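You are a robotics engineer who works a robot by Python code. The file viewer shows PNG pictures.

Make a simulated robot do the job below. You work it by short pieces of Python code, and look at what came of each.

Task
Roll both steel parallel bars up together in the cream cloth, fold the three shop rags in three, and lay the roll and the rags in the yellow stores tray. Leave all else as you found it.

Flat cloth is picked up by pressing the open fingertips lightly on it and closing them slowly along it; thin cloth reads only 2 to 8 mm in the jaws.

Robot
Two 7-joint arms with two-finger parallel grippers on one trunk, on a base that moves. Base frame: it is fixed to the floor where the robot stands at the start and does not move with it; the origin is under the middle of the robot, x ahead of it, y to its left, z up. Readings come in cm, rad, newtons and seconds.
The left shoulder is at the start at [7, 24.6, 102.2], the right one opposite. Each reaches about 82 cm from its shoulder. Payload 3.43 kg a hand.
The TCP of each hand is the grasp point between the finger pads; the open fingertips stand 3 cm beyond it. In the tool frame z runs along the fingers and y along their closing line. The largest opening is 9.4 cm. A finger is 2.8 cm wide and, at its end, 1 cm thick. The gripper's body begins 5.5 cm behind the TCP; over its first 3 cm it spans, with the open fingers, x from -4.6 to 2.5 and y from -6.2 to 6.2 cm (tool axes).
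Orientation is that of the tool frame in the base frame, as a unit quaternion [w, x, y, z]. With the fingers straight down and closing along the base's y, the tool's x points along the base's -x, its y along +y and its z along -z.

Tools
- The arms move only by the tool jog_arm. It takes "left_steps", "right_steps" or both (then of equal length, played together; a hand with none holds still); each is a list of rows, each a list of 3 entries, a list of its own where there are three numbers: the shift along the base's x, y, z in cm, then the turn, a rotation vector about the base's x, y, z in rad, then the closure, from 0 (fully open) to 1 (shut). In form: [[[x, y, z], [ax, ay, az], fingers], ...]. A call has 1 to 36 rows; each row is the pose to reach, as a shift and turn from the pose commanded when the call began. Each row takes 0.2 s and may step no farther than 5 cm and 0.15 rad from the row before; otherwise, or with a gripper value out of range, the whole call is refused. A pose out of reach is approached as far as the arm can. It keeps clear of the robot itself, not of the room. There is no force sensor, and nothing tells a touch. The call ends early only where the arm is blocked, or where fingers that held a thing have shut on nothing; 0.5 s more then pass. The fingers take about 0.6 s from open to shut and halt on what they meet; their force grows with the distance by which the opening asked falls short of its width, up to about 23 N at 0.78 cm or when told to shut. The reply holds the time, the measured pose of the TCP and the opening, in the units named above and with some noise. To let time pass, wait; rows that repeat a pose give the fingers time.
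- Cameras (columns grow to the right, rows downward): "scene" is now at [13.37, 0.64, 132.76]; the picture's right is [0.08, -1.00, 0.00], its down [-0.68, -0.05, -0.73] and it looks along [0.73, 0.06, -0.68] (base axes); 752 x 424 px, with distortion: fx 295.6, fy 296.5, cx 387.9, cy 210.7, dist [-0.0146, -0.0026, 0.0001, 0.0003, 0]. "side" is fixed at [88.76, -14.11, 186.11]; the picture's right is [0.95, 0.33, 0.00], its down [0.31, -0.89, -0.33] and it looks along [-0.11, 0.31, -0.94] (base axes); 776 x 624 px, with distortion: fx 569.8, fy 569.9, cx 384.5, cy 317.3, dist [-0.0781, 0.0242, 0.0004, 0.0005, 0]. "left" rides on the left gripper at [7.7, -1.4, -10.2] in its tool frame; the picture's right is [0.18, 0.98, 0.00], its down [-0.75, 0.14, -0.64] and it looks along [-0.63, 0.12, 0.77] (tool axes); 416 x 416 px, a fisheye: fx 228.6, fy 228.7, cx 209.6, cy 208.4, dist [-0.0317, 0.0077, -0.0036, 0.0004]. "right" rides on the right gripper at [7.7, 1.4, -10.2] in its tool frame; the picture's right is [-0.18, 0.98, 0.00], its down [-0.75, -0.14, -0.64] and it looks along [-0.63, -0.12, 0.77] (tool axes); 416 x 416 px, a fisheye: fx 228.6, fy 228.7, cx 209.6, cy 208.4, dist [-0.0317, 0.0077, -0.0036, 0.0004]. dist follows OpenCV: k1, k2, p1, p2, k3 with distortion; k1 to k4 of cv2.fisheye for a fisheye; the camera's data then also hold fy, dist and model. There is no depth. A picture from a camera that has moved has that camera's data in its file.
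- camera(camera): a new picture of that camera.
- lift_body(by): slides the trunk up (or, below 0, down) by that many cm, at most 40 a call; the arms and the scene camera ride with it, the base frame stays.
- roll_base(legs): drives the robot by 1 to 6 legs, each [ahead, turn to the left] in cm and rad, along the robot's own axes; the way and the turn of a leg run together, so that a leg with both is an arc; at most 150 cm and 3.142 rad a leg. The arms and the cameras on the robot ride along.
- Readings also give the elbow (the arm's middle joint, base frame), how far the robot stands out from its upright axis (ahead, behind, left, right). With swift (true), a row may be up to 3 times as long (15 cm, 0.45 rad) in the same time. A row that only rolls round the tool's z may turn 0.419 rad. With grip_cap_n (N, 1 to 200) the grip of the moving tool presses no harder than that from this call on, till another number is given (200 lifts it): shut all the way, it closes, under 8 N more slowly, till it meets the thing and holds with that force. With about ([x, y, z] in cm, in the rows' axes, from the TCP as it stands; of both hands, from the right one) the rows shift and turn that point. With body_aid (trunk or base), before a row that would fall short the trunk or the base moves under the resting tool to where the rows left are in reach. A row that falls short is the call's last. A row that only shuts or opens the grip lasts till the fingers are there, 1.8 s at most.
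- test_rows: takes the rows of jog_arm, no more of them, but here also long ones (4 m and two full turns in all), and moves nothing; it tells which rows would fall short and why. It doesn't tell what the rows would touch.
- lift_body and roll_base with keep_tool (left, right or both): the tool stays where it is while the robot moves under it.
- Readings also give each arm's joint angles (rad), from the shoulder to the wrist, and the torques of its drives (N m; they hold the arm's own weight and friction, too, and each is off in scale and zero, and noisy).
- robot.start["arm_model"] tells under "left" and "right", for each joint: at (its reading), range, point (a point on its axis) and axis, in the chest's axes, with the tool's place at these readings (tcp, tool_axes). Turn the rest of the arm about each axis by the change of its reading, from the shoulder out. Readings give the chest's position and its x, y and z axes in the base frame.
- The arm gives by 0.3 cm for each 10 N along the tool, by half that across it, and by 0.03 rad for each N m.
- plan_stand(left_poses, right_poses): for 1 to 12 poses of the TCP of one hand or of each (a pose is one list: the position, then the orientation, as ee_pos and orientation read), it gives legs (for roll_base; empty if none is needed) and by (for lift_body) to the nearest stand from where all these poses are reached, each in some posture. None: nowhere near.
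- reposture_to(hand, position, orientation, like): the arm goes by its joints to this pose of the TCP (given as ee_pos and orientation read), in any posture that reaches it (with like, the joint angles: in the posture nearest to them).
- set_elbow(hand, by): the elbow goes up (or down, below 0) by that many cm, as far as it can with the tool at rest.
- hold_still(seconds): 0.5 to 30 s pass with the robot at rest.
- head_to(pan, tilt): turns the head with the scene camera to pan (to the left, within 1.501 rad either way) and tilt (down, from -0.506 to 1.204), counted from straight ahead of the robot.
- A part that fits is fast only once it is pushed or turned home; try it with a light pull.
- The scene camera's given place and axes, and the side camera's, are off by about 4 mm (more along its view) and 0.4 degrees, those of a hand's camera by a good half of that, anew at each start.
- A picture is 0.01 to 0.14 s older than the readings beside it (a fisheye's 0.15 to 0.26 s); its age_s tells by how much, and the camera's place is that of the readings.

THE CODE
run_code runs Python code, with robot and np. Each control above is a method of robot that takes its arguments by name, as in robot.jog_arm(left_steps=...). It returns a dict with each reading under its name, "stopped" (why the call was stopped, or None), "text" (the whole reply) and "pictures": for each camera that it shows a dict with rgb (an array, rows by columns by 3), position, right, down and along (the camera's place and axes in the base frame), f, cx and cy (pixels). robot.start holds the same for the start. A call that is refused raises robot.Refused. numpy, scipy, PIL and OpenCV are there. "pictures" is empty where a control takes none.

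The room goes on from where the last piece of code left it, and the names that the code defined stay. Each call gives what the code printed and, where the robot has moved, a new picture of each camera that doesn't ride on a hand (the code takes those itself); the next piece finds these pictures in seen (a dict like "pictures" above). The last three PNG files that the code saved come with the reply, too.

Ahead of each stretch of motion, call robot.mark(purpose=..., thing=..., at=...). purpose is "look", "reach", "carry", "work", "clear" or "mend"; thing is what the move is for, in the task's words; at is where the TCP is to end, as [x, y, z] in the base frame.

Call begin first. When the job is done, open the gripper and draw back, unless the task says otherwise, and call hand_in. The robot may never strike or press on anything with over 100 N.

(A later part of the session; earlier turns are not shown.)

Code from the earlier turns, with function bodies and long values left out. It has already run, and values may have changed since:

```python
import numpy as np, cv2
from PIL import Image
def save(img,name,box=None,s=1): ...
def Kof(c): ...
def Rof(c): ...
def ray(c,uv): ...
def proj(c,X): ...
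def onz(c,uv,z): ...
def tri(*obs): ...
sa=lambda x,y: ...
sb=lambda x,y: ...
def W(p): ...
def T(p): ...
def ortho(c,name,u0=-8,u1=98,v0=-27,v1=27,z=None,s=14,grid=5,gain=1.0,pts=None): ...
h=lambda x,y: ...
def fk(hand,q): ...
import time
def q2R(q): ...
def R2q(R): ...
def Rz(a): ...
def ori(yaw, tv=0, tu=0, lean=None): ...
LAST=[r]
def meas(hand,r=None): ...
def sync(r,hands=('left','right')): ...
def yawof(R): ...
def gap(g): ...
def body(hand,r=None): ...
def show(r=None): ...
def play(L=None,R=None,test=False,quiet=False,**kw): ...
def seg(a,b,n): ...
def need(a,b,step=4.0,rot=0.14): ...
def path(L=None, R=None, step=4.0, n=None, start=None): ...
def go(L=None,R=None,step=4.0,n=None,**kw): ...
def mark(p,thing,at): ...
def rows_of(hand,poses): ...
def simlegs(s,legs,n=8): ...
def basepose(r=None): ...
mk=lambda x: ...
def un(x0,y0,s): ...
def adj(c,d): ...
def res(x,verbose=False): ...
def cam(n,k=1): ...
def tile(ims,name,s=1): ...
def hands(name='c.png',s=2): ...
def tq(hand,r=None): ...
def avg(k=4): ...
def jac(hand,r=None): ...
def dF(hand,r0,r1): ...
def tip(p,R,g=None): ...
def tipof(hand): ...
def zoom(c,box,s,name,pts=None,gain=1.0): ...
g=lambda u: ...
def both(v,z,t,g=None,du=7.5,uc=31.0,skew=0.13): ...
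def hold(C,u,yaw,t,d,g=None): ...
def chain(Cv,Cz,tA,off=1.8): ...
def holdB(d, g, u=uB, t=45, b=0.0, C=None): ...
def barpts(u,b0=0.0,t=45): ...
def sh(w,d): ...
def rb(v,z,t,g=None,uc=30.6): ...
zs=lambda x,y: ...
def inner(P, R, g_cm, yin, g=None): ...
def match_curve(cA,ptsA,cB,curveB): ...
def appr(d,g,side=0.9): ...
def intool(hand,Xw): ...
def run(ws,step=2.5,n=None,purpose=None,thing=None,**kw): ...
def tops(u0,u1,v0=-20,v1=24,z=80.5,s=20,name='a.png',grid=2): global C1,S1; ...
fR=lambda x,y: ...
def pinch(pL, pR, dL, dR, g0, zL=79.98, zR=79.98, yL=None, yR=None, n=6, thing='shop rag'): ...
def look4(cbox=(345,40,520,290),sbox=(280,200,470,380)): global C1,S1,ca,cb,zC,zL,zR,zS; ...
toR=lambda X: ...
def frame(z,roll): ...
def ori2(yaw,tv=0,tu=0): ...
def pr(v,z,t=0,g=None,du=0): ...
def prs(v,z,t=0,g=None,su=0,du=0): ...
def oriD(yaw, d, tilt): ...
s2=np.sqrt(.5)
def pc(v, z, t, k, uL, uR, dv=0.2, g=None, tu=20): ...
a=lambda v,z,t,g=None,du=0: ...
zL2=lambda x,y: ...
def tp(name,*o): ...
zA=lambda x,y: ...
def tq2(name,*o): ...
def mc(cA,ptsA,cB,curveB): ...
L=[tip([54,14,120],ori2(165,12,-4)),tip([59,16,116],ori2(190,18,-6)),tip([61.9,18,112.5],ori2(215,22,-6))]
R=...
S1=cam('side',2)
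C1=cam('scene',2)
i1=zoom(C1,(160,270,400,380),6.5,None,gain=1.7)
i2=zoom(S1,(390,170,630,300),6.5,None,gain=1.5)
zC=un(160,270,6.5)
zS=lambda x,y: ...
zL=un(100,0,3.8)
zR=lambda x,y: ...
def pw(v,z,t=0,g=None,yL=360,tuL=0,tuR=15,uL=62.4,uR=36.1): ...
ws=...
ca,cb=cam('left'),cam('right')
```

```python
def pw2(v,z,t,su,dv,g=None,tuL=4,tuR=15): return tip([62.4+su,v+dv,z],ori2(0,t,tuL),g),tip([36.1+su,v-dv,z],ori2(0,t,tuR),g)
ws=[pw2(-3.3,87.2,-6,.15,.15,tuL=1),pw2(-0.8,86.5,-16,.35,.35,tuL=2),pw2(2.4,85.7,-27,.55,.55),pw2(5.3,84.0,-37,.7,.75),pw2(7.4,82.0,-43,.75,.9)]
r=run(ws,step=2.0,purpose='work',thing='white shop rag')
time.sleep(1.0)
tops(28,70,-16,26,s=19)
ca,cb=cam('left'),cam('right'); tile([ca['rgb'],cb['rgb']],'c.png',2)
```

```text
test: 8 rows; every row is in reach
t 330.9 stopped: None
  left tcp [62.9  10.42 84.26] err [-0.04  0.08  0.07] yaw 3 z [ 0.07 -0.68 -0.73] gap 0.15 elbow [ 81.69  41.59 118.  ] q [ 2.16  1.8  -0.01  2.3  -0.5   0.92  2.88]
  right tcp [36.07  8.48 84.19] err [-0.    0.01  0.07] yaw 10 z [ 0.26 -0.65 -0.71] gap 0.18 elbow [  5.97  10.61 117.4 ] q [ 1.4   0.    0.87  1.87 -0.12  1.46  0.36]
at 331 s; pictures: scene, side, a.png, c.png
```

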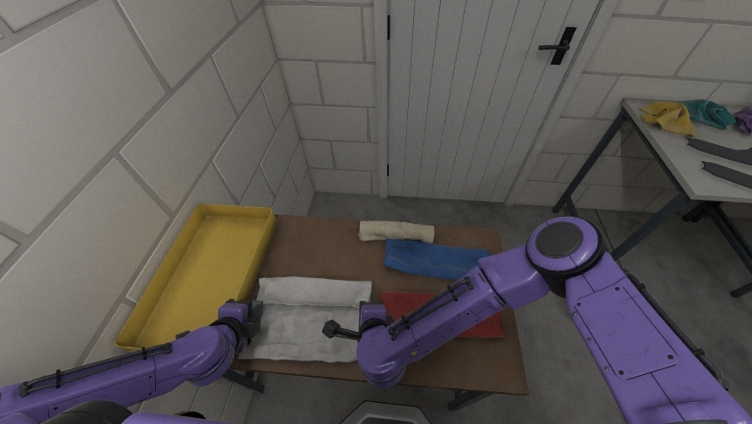

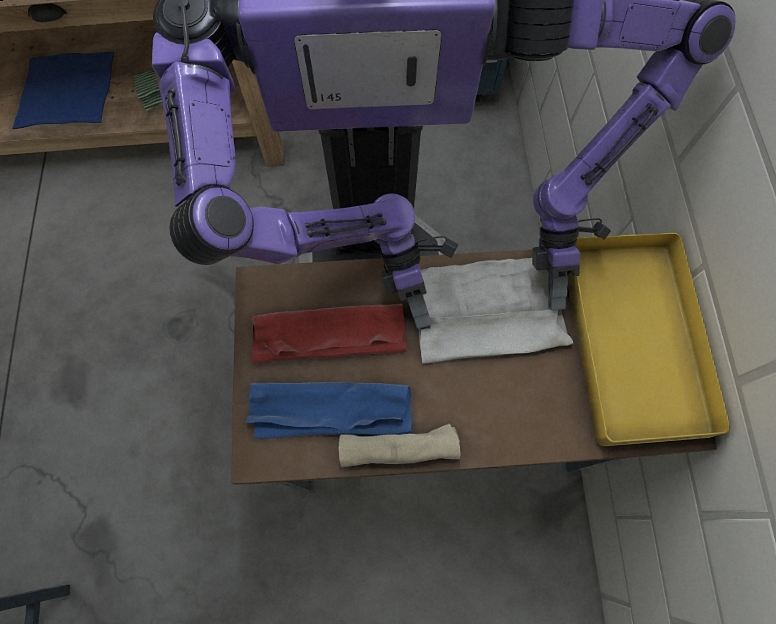

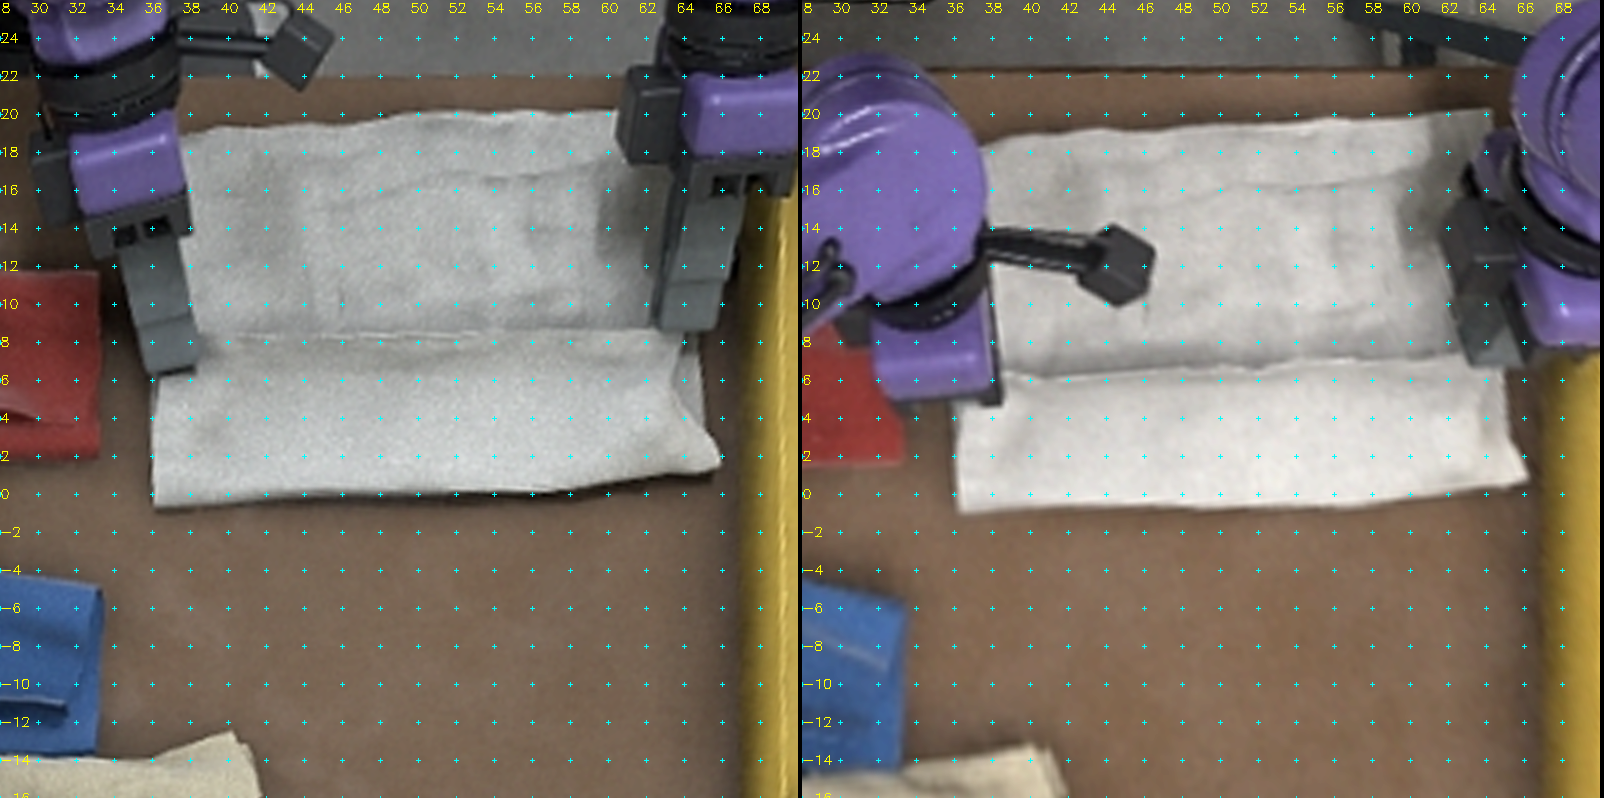

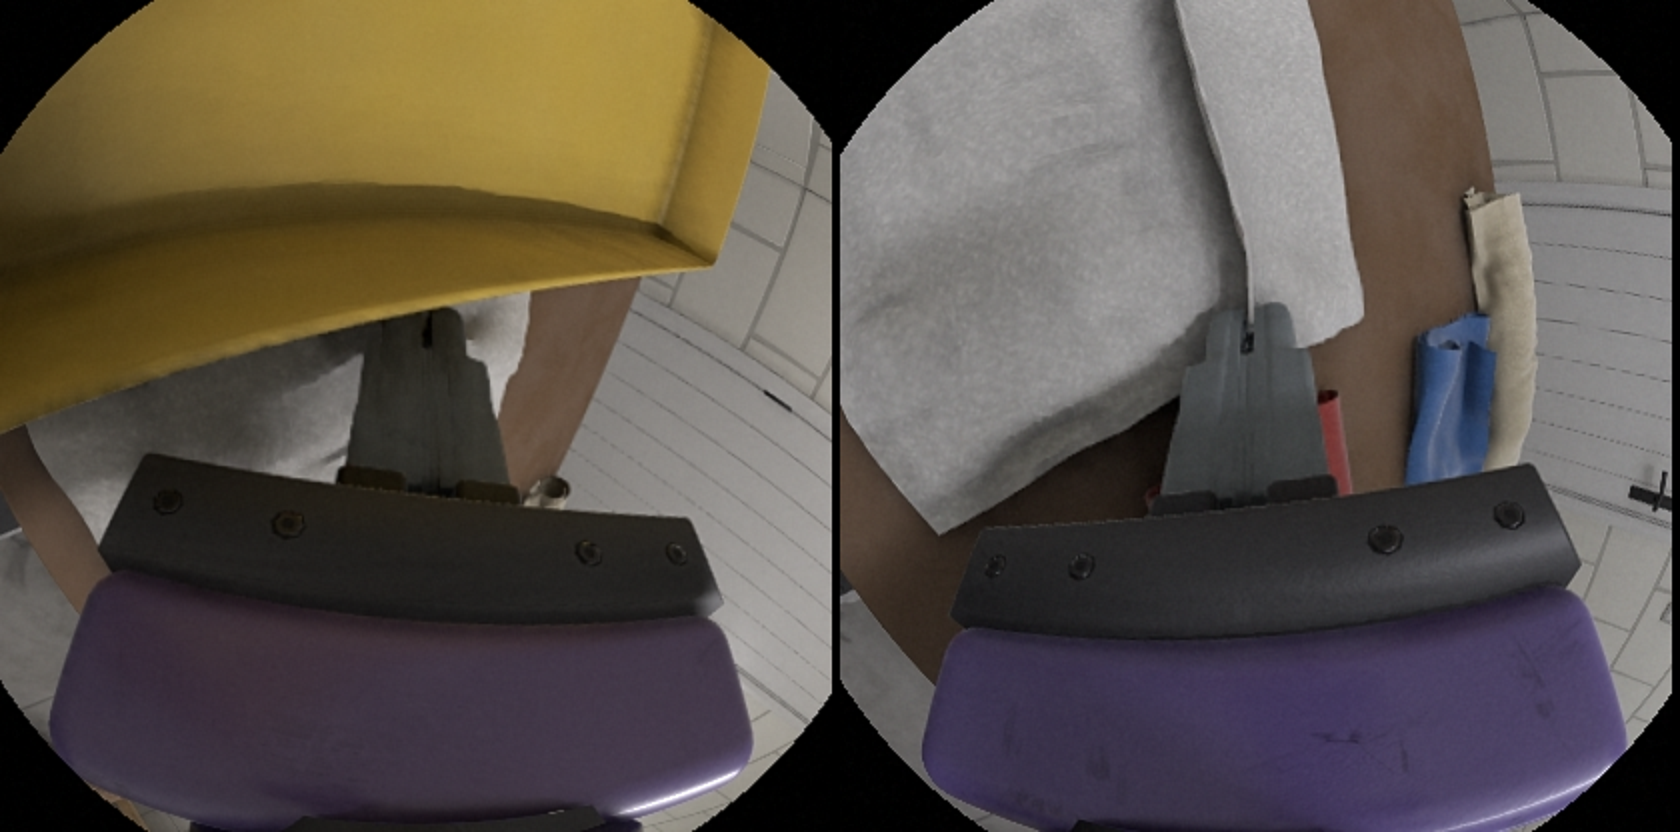

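```python
g0=4.4; ang=np.radians(3); rot=lambda d:np.array([d[0]*np.cos(ang)-d[1]*np.sin(ang),d[0]*np.sin(ang)+d[1]*np.cos(ang)])
dL=rot([s2,s2]); dR=rot([-s2,s2]); RL=oriD(-42,dL,2); RR=oriD(48,dR,2)
cL=np.array([64.1,20.3]); cR=np.array([35.6,18.3]); mL=cL+dL*(0.3-g0/2); mR=cR+dR*(0.3-g0/2)
w0=pw2(8.0,81.9,-43,.75,.8); w0b=pw2(8.0,82.0,-43,.75,.8,gap(1.4)); w1=pw2(10.3,83.4,-37,.6,.8,gap(1.5))
L=[w0[0],w0b[0],w1[0],tip([62.7,15.5,84.5],ori2(-20,-18,2),gap(3)),tip([*mL,82.5],RL,gap(g0))]
R=[w0[1],w0b[1],w1[1],tip([36.8,13.8,84.5],ori2(22,-18,7),gap(3)),tip([*mR,82.5],RR,gap(g0))]
t=go(L,R,test=True)
if 'every row' in t['text']:
    mark('work','white shop rag',R[0][0]); go(L[:1],R[:1],quiet=True)
    mark('clear','white shop rag',R[2][0]); go(L[1:3],R[1:3],step=2.0,n=[2,2],quiet=True)
    mark('reach','white shop rag',R[-1][0]); r=go(L[3:],R[3:],step=3.0)
    time.sleep(.6)
    tops(28,70,-16,26,s=19)
    ca,cb=cam('left',2),cam('right',2)
    tile([ortho(ca,None,55,68,5,23,z=80.5,s=45,grid=1,gain=1.4),ortho(cb,None,32,45,5,23,z=80.5,s=45,grid=1,gain=1.4)],'c.png')
    tile([ca['rgb'],cb['rgb']],'b.png',2)
```

```text
test: 11 rows; every row is in reach
t 335.7 stopped: None
  left tcp [62.92 19.09 85.58] err [0.03 0.13 0.08] yaw -42 z [-0.03 -0.02 -1.  ] gap 4.44 elbow [ 82.36  40.87 122.4 ] q [1.53 1.75 0.83 2.39 0.62 1.2  1.32]
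  right tcp [36.91 17.11 85.53] err [-0.02  0.01  0.03] yaw 48 z [ 0.02 -0.02 -1.  ] gap 4.37 elbow [  8.19  10.22 121.2 ] q [ 1.51 -0.07  1.03  1.8   1.    1.24 -0.82]
at 336 s; pictures: scene, side, a.png, c.png, b.png
```

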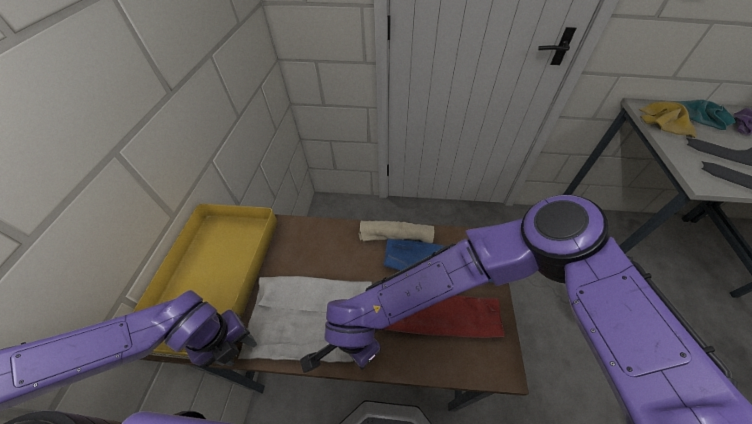

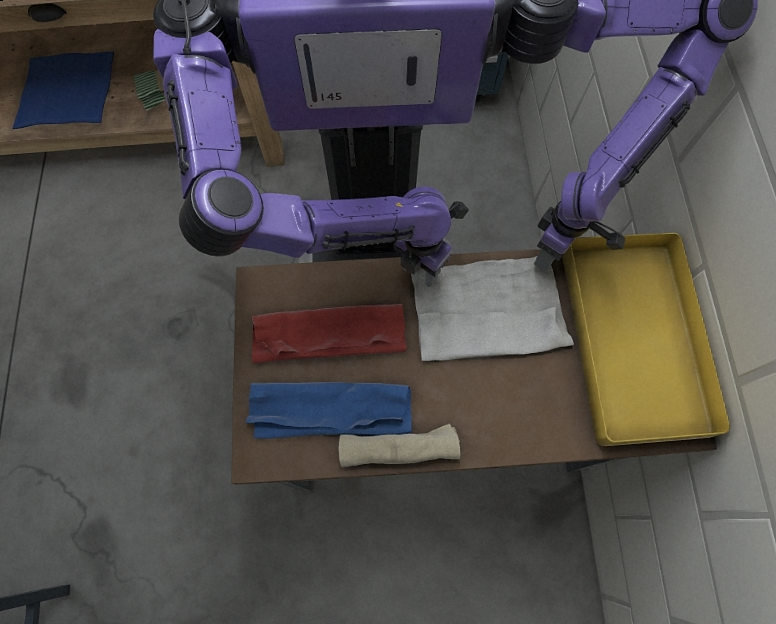

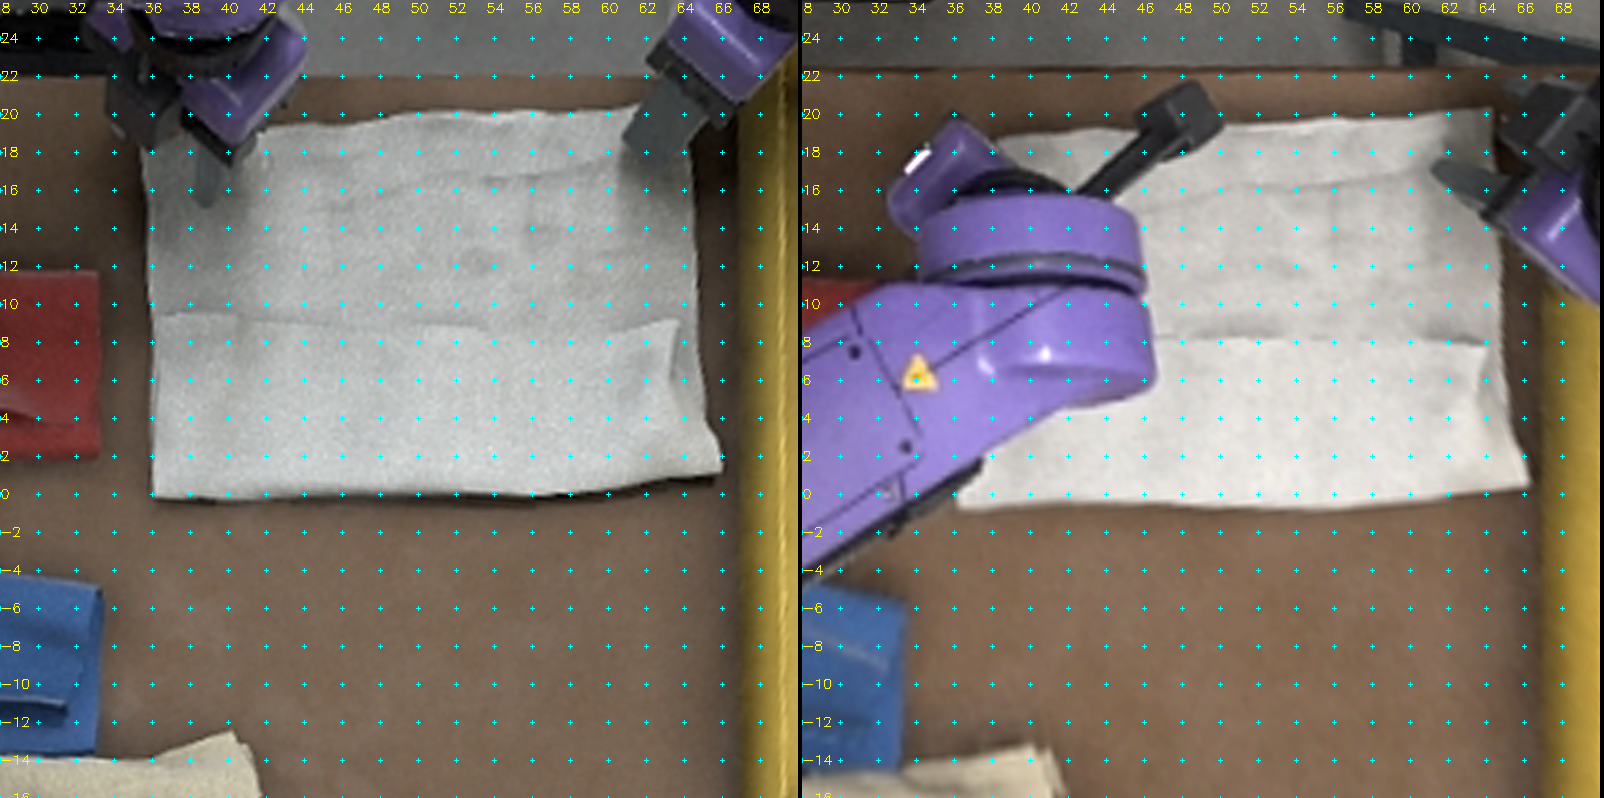

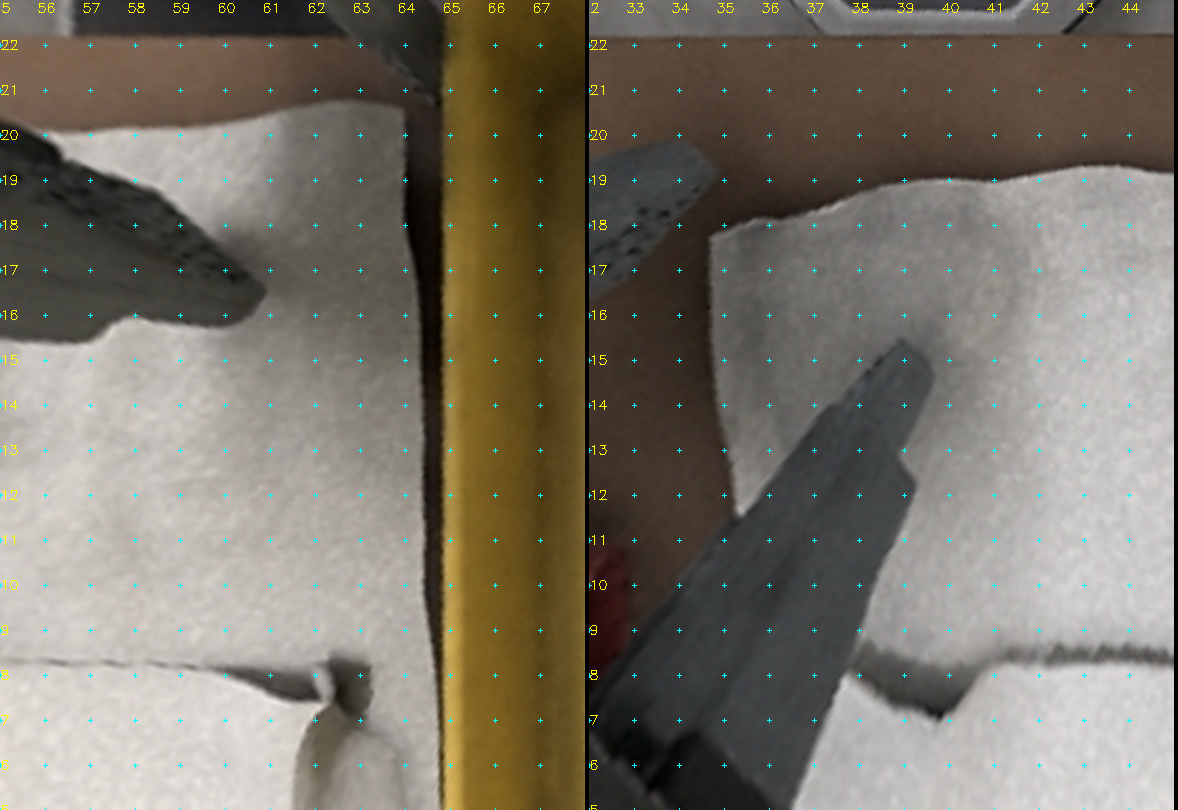

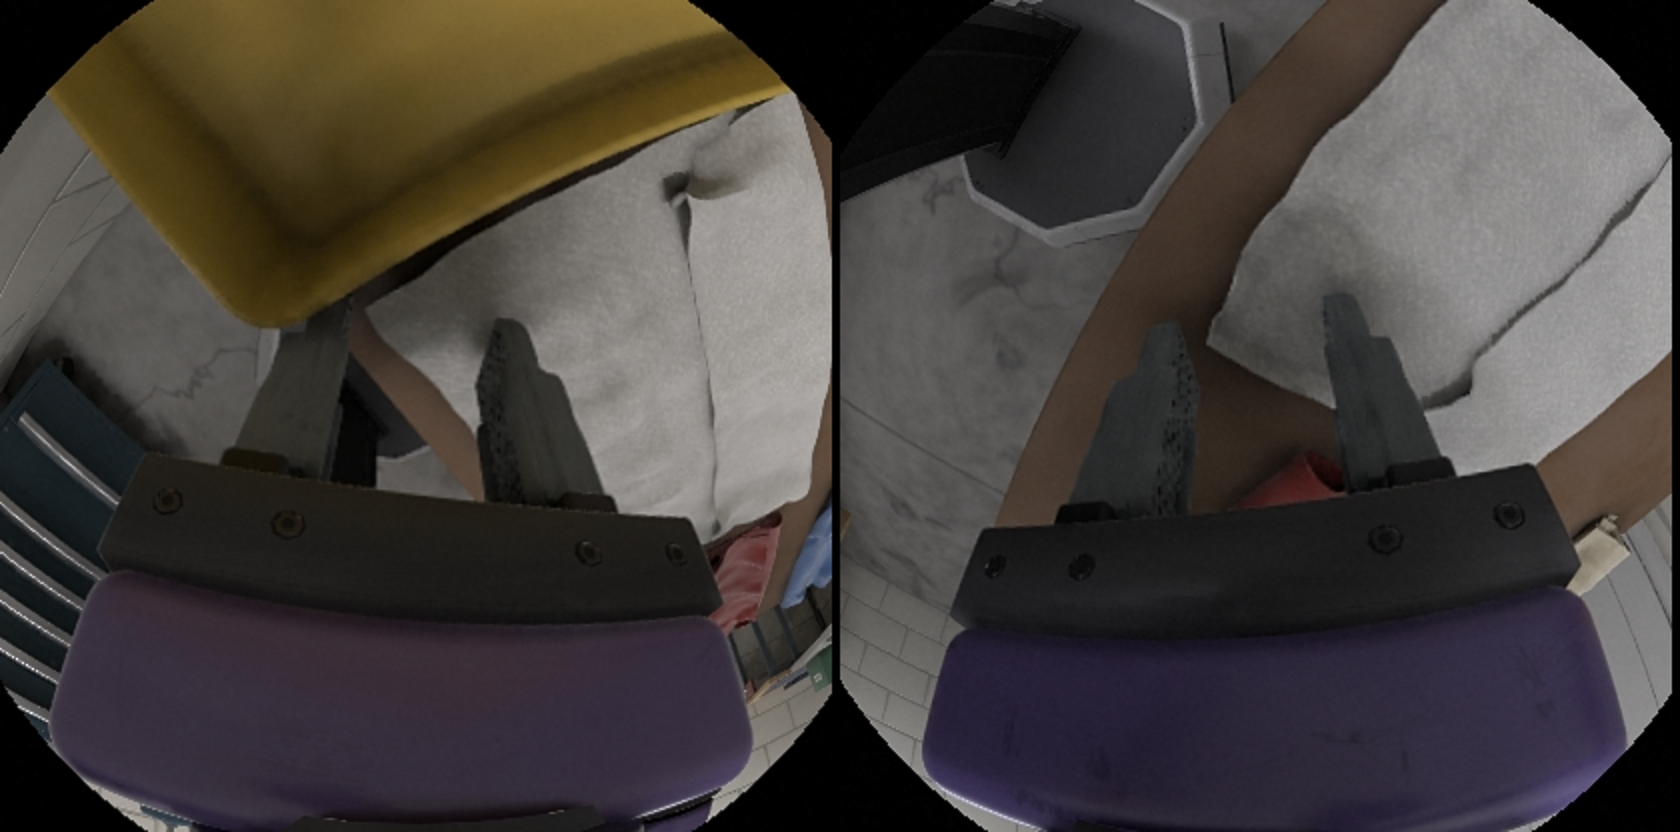

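```python
cL=np.array([64.15,20.45]); cR=np.array([35.2,18.0])
mL=cL+dL*(0.35-g0/2); mR=cR+dR*(0.35-g0/2)
mark('reach','white shop rag',[*mR,84.0])
go([tip([*mL,81.2],RL)],[tip([*mR,81.2],RR)],step=2,quiet=True)
r=pinch(mL,mR,-dL,-dR,g0,zL=79.95,zR=79.95,n=9,thing='white shop rag')
time.sleep(.5)
ca,cb=cam('left',2),cam('right',2)
tile([zoom(ca,(110,90,310,240),4,None,gain=1.6),zoom(cb,(110,90,310,240),4,None,gain=1.6)],'b.png')
tops(28,70,-16,26,s=19)
```

```text
t 337.2 stopped: None
  left tcp [63.02 19.22 83.12] err [0.04 0.06 0.17] yaw -42 z [-0.02 -0.02 -1.  ] gap 4.44 elbow [ 82.46  38.77 122.2 ] q [1.52 1.68 0.76 2.32 0.6  1.11 1.41]
  right tcp [36.49 16.8  83.09] err [-0.01 -0.04  0.14] yaw 48 z [ 0.02 -0.02 -1.  ] gap 4.37 elbow [  8.27  10.4  119.8 ] q [ 1.47 -0.07  0.99  1.76  0.98  1.2  -0.82]
t 339.5 stopped: None
  left tcp [61.56 17.79 83.15] err [-0.05  0.16  0.2 ] yaw -42 z [-0.02 -0.03 -1.  ] gap 0.22 elbow [ 82.38  35.99 122.1 ] q [1.54 1.58 0.76 2.31 0.61 1.11 1.48]
  right tcp [37.98 15.6  83.11] err [-0.04  0.14  0.16] yaw 48 z [ 0.02 -0.02 -1.  ] gap 0.33 elbow [  9.43  10.57 119.5 ] q [ 1.46 -0.11  1.    1.68  1.01  1.2  -0.87]
at 340 s; pictures: scene, side, b.png, a.png
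```

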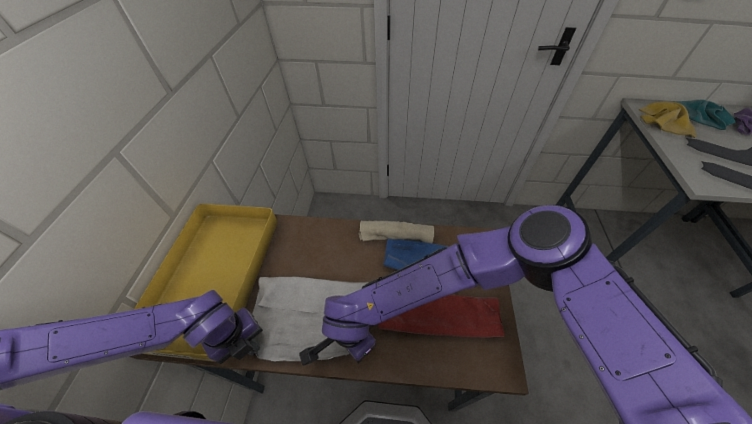

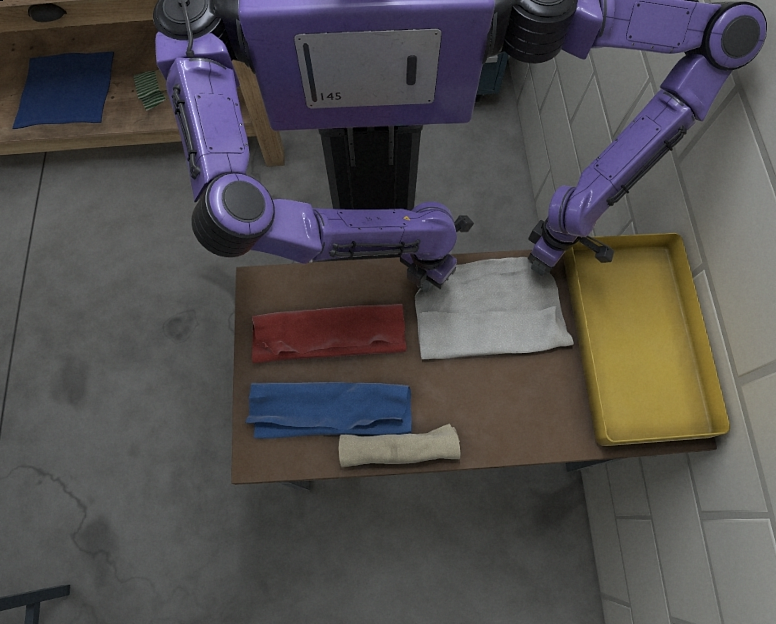

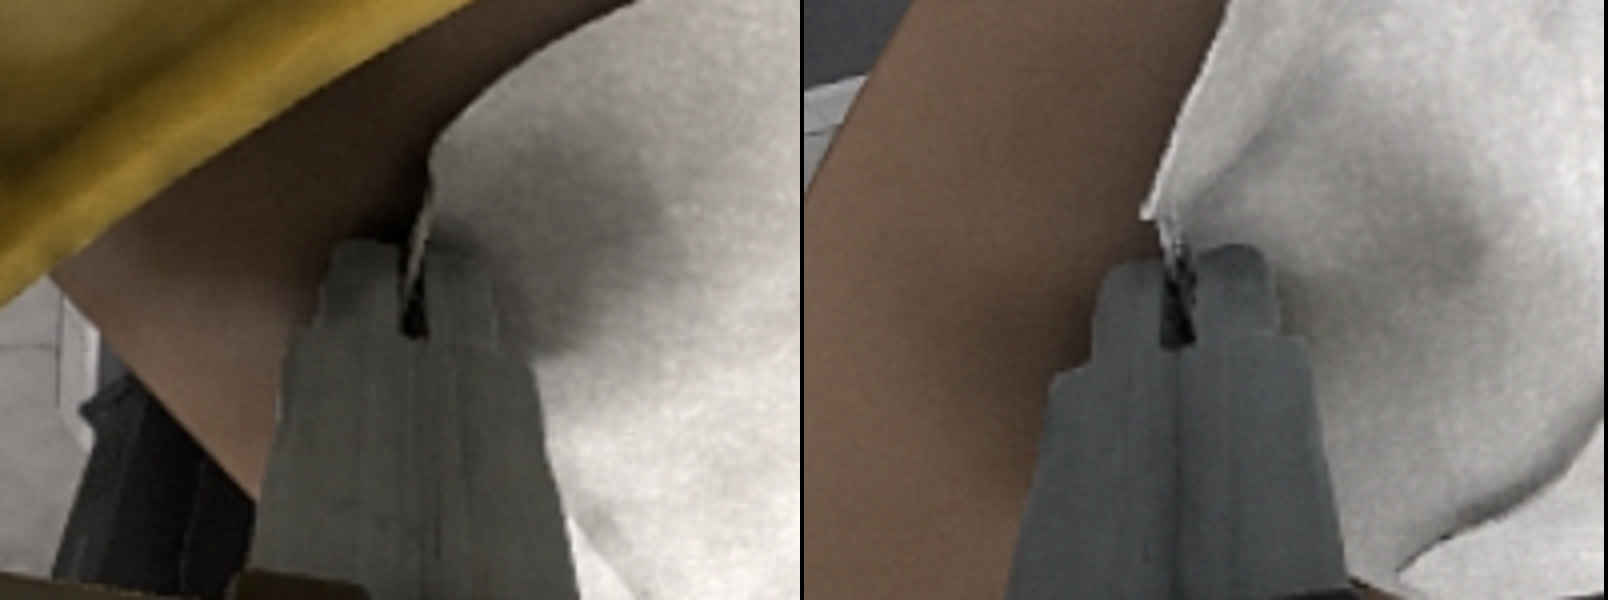

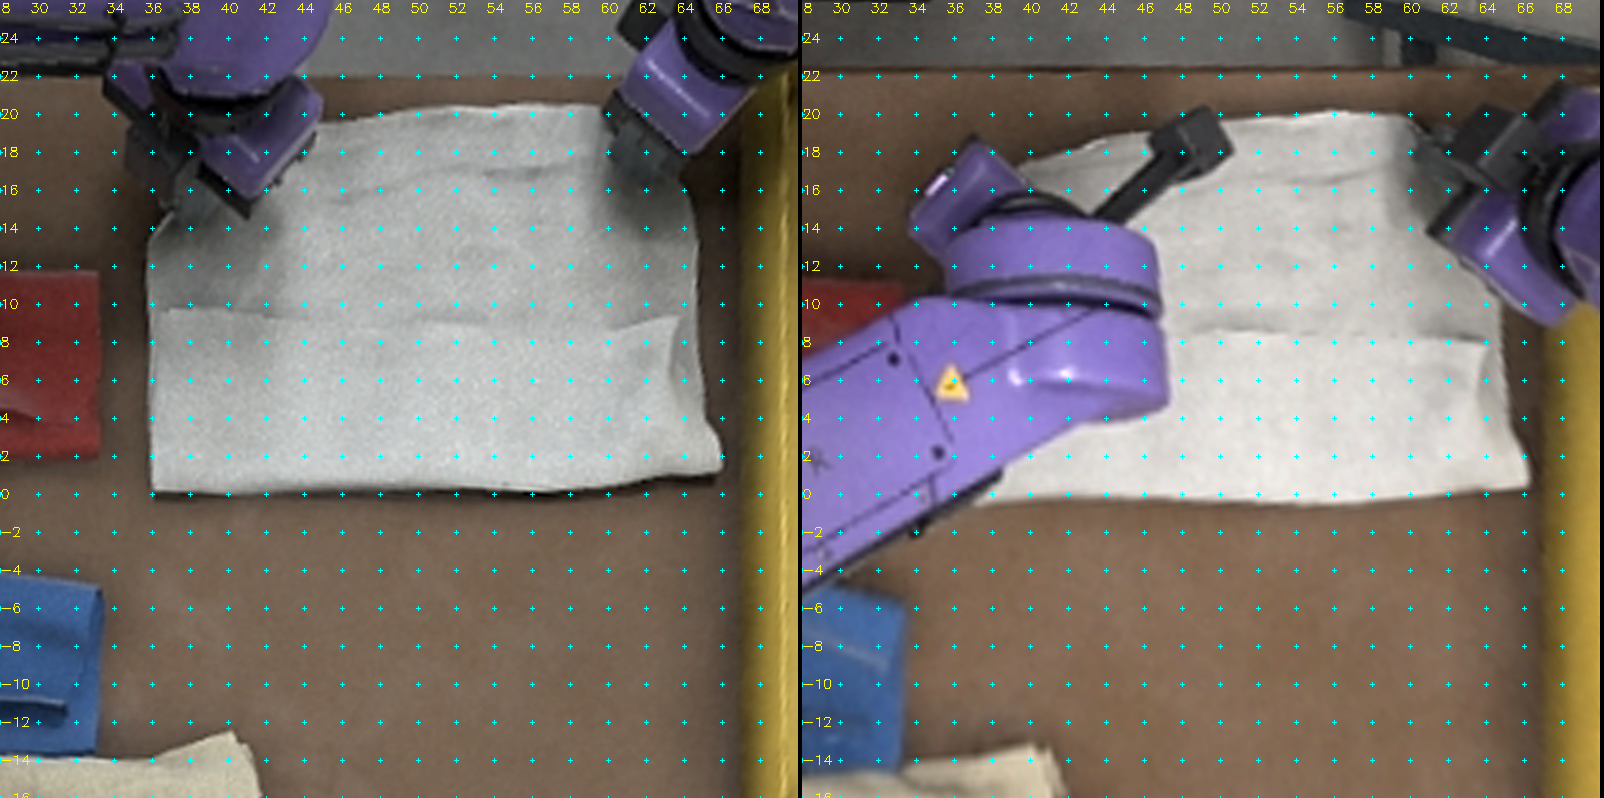

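```python
def pcw(f,h,t,k,g=None,du=0):
    return (tip([61.55+.85*min(f,1)+du,17.7-13.6*f,80.1+h*(1.06 if f<.9 else 1)],ori2(-42+43*k,t,-8*k),g),
            tip([38.05+.85*min(f,1)-du,15.5-12.1*f,80.1+h*(.97 if f<.9 else 1)],ori2(48-47*k,t,20*k),g))
ws=[pcw(.03,1.8,-3,.2),pcw(.17,4.2,0,.55),pcw(.4,5.9,10,.9),pcw(.64,5.7,22,1),pcw(.84,4.1,33,1),pcw(.99,2.4,44,1)]
r=run(ws,step=2.0,purpose='work',thing='white shop rag')
time.sleep(.6)
tops(28,70,-16,26,s=19)
ca,cb=cam('left'),cam('right'); tile([ca['rgb'],cb['rgb']],'c.png',2)
```

```text
test: 14 rows; every row is in reach
t 343.6 stopped: None
  left tcp [62.79  2.22 84.67] err [-0.02  0.05  0.03] yaw 6 z [-0.14  0.69 -0.71] gap 0.22 elbow [ 70.27  14.82 119.4 ] q [1.44 0.71 0.89 1.07 1.62 1.91 1.19]
  right tcp [37.91  1.61 84.68] err [0.05 0.05 0.15] yaw -13 z [ 0.34  0.66 -0.67] gap 0.33 elbow [ 15.43  15.1  111.8 ] q [ 1.11 -0.31  1.35  0.29  1.62  1.91 -1.59]
at 344 s; pictures: scene, side, a.png, c.png
```

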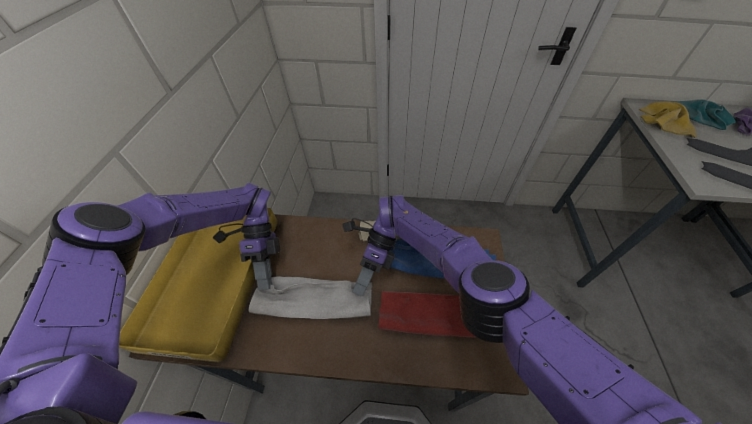

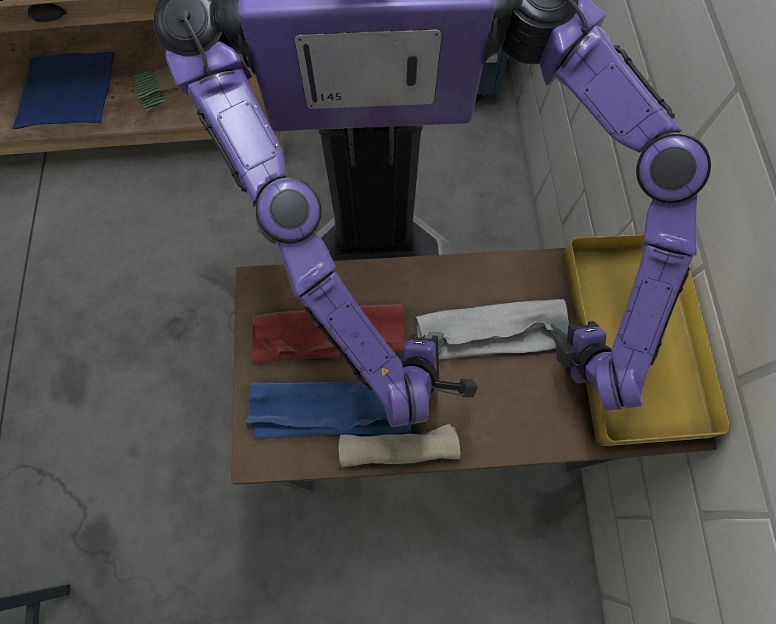

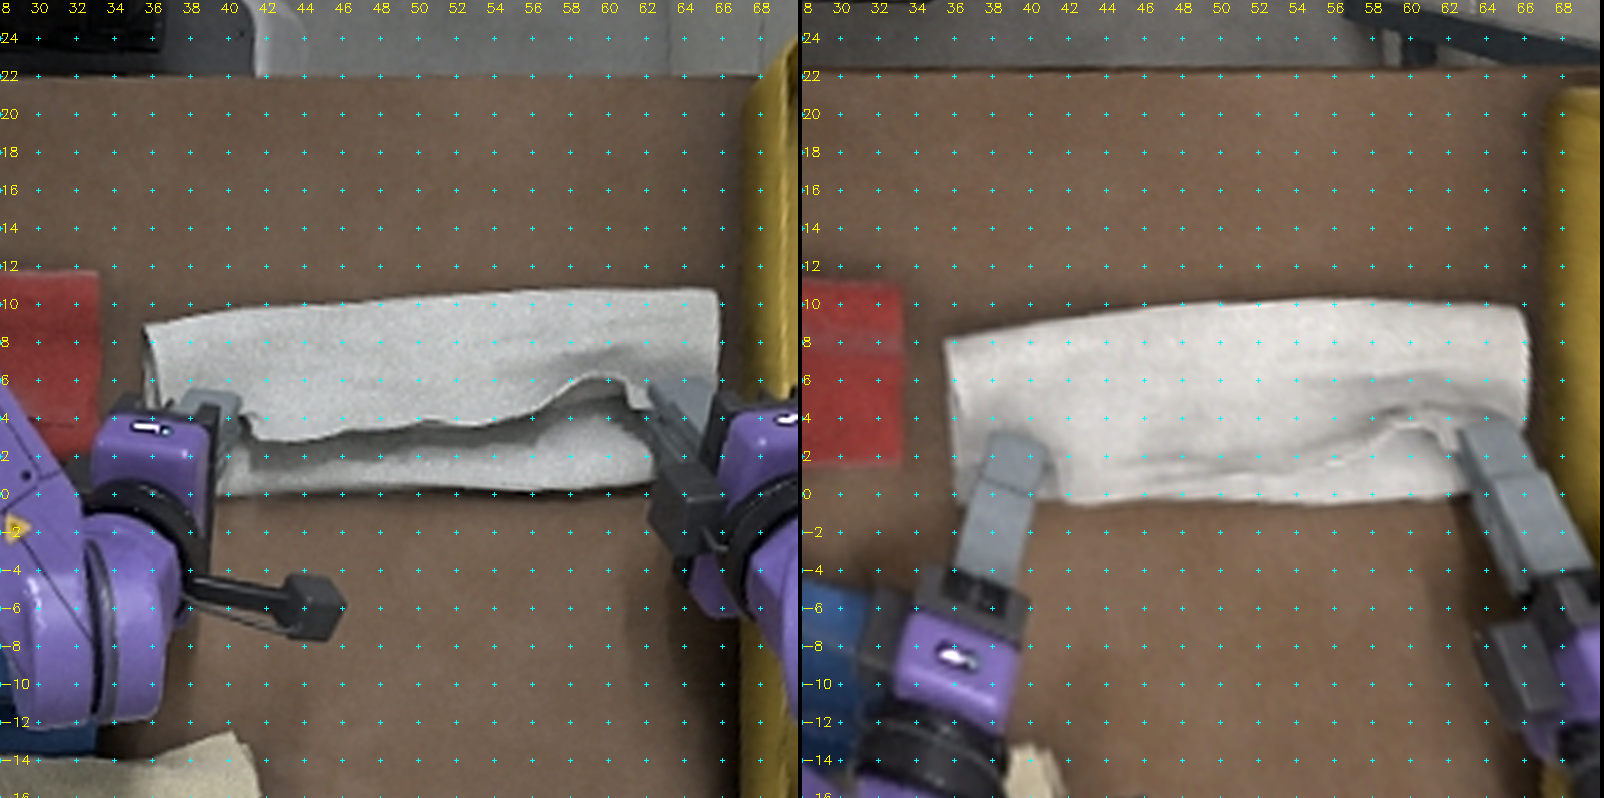

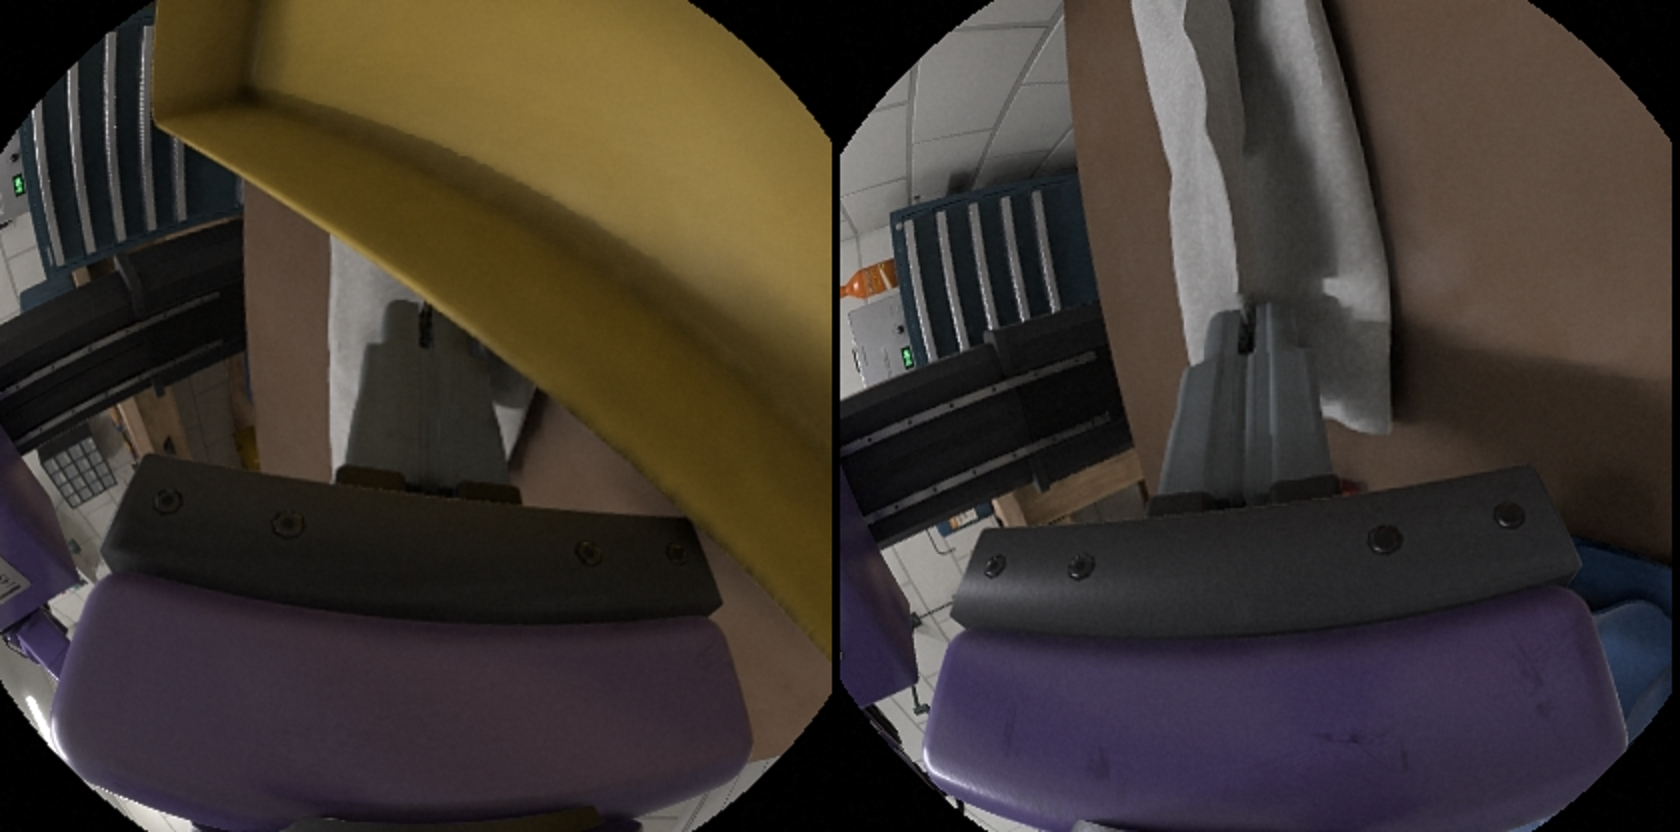

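```python
def e(vL,vR,z,tL,tR,g=None,uL=62.3,uR=38.8): return tip([uL,vL,z],ori2(1,tL,-7),g),tip([uR,vR,z],ori2(1,tR,20),g)
ws=[e(3.3,3.6,82.1,47,44),e(3.2,3.6,82.3,47,44,gap(1.3)),e(0.8,1.5,83.3,45,38,None,62.3,38.2),e(-1.2,0.2,86.3,34,28,None,62.0,37.8)]
r=run(ws,step=2.0,n=[1,2,2,2],purpose='clear',thing='white shop rag')
time.sleep(1.2)
tops(28,70,-16,26,s=19)
ca,cb=cam('left'),cam('right'); tile([ca['rgb'],cb['rgb']],'c.png',2)
```

```text
test: 5 rows; every row is in reach
t 345.6 stopped: None
  left tcp [62.39 -2.86 88.8 ] err [0.03 0.   0.03] yaw 5 z [-0.12  0.55 -0.83] gap 1.29 elbow [ 70.51  14.61 122.2 ] q [1.56 0.73 0.93 1.11 1.59 1.85 1.25]
  right tcp [36.82 -1.14 88.77] err [ 0.05 -0.02 -0.02] yaw -9 z [ 0.34  0.44 -0.83] gap 1.33 elbow [  6.38  11.08 115.8 ] q [ 1.3   0.01  1.36  0.93  1.66  1.52 -1.19]
at 346 s; pictures: scene, side, a.png, c.png
```

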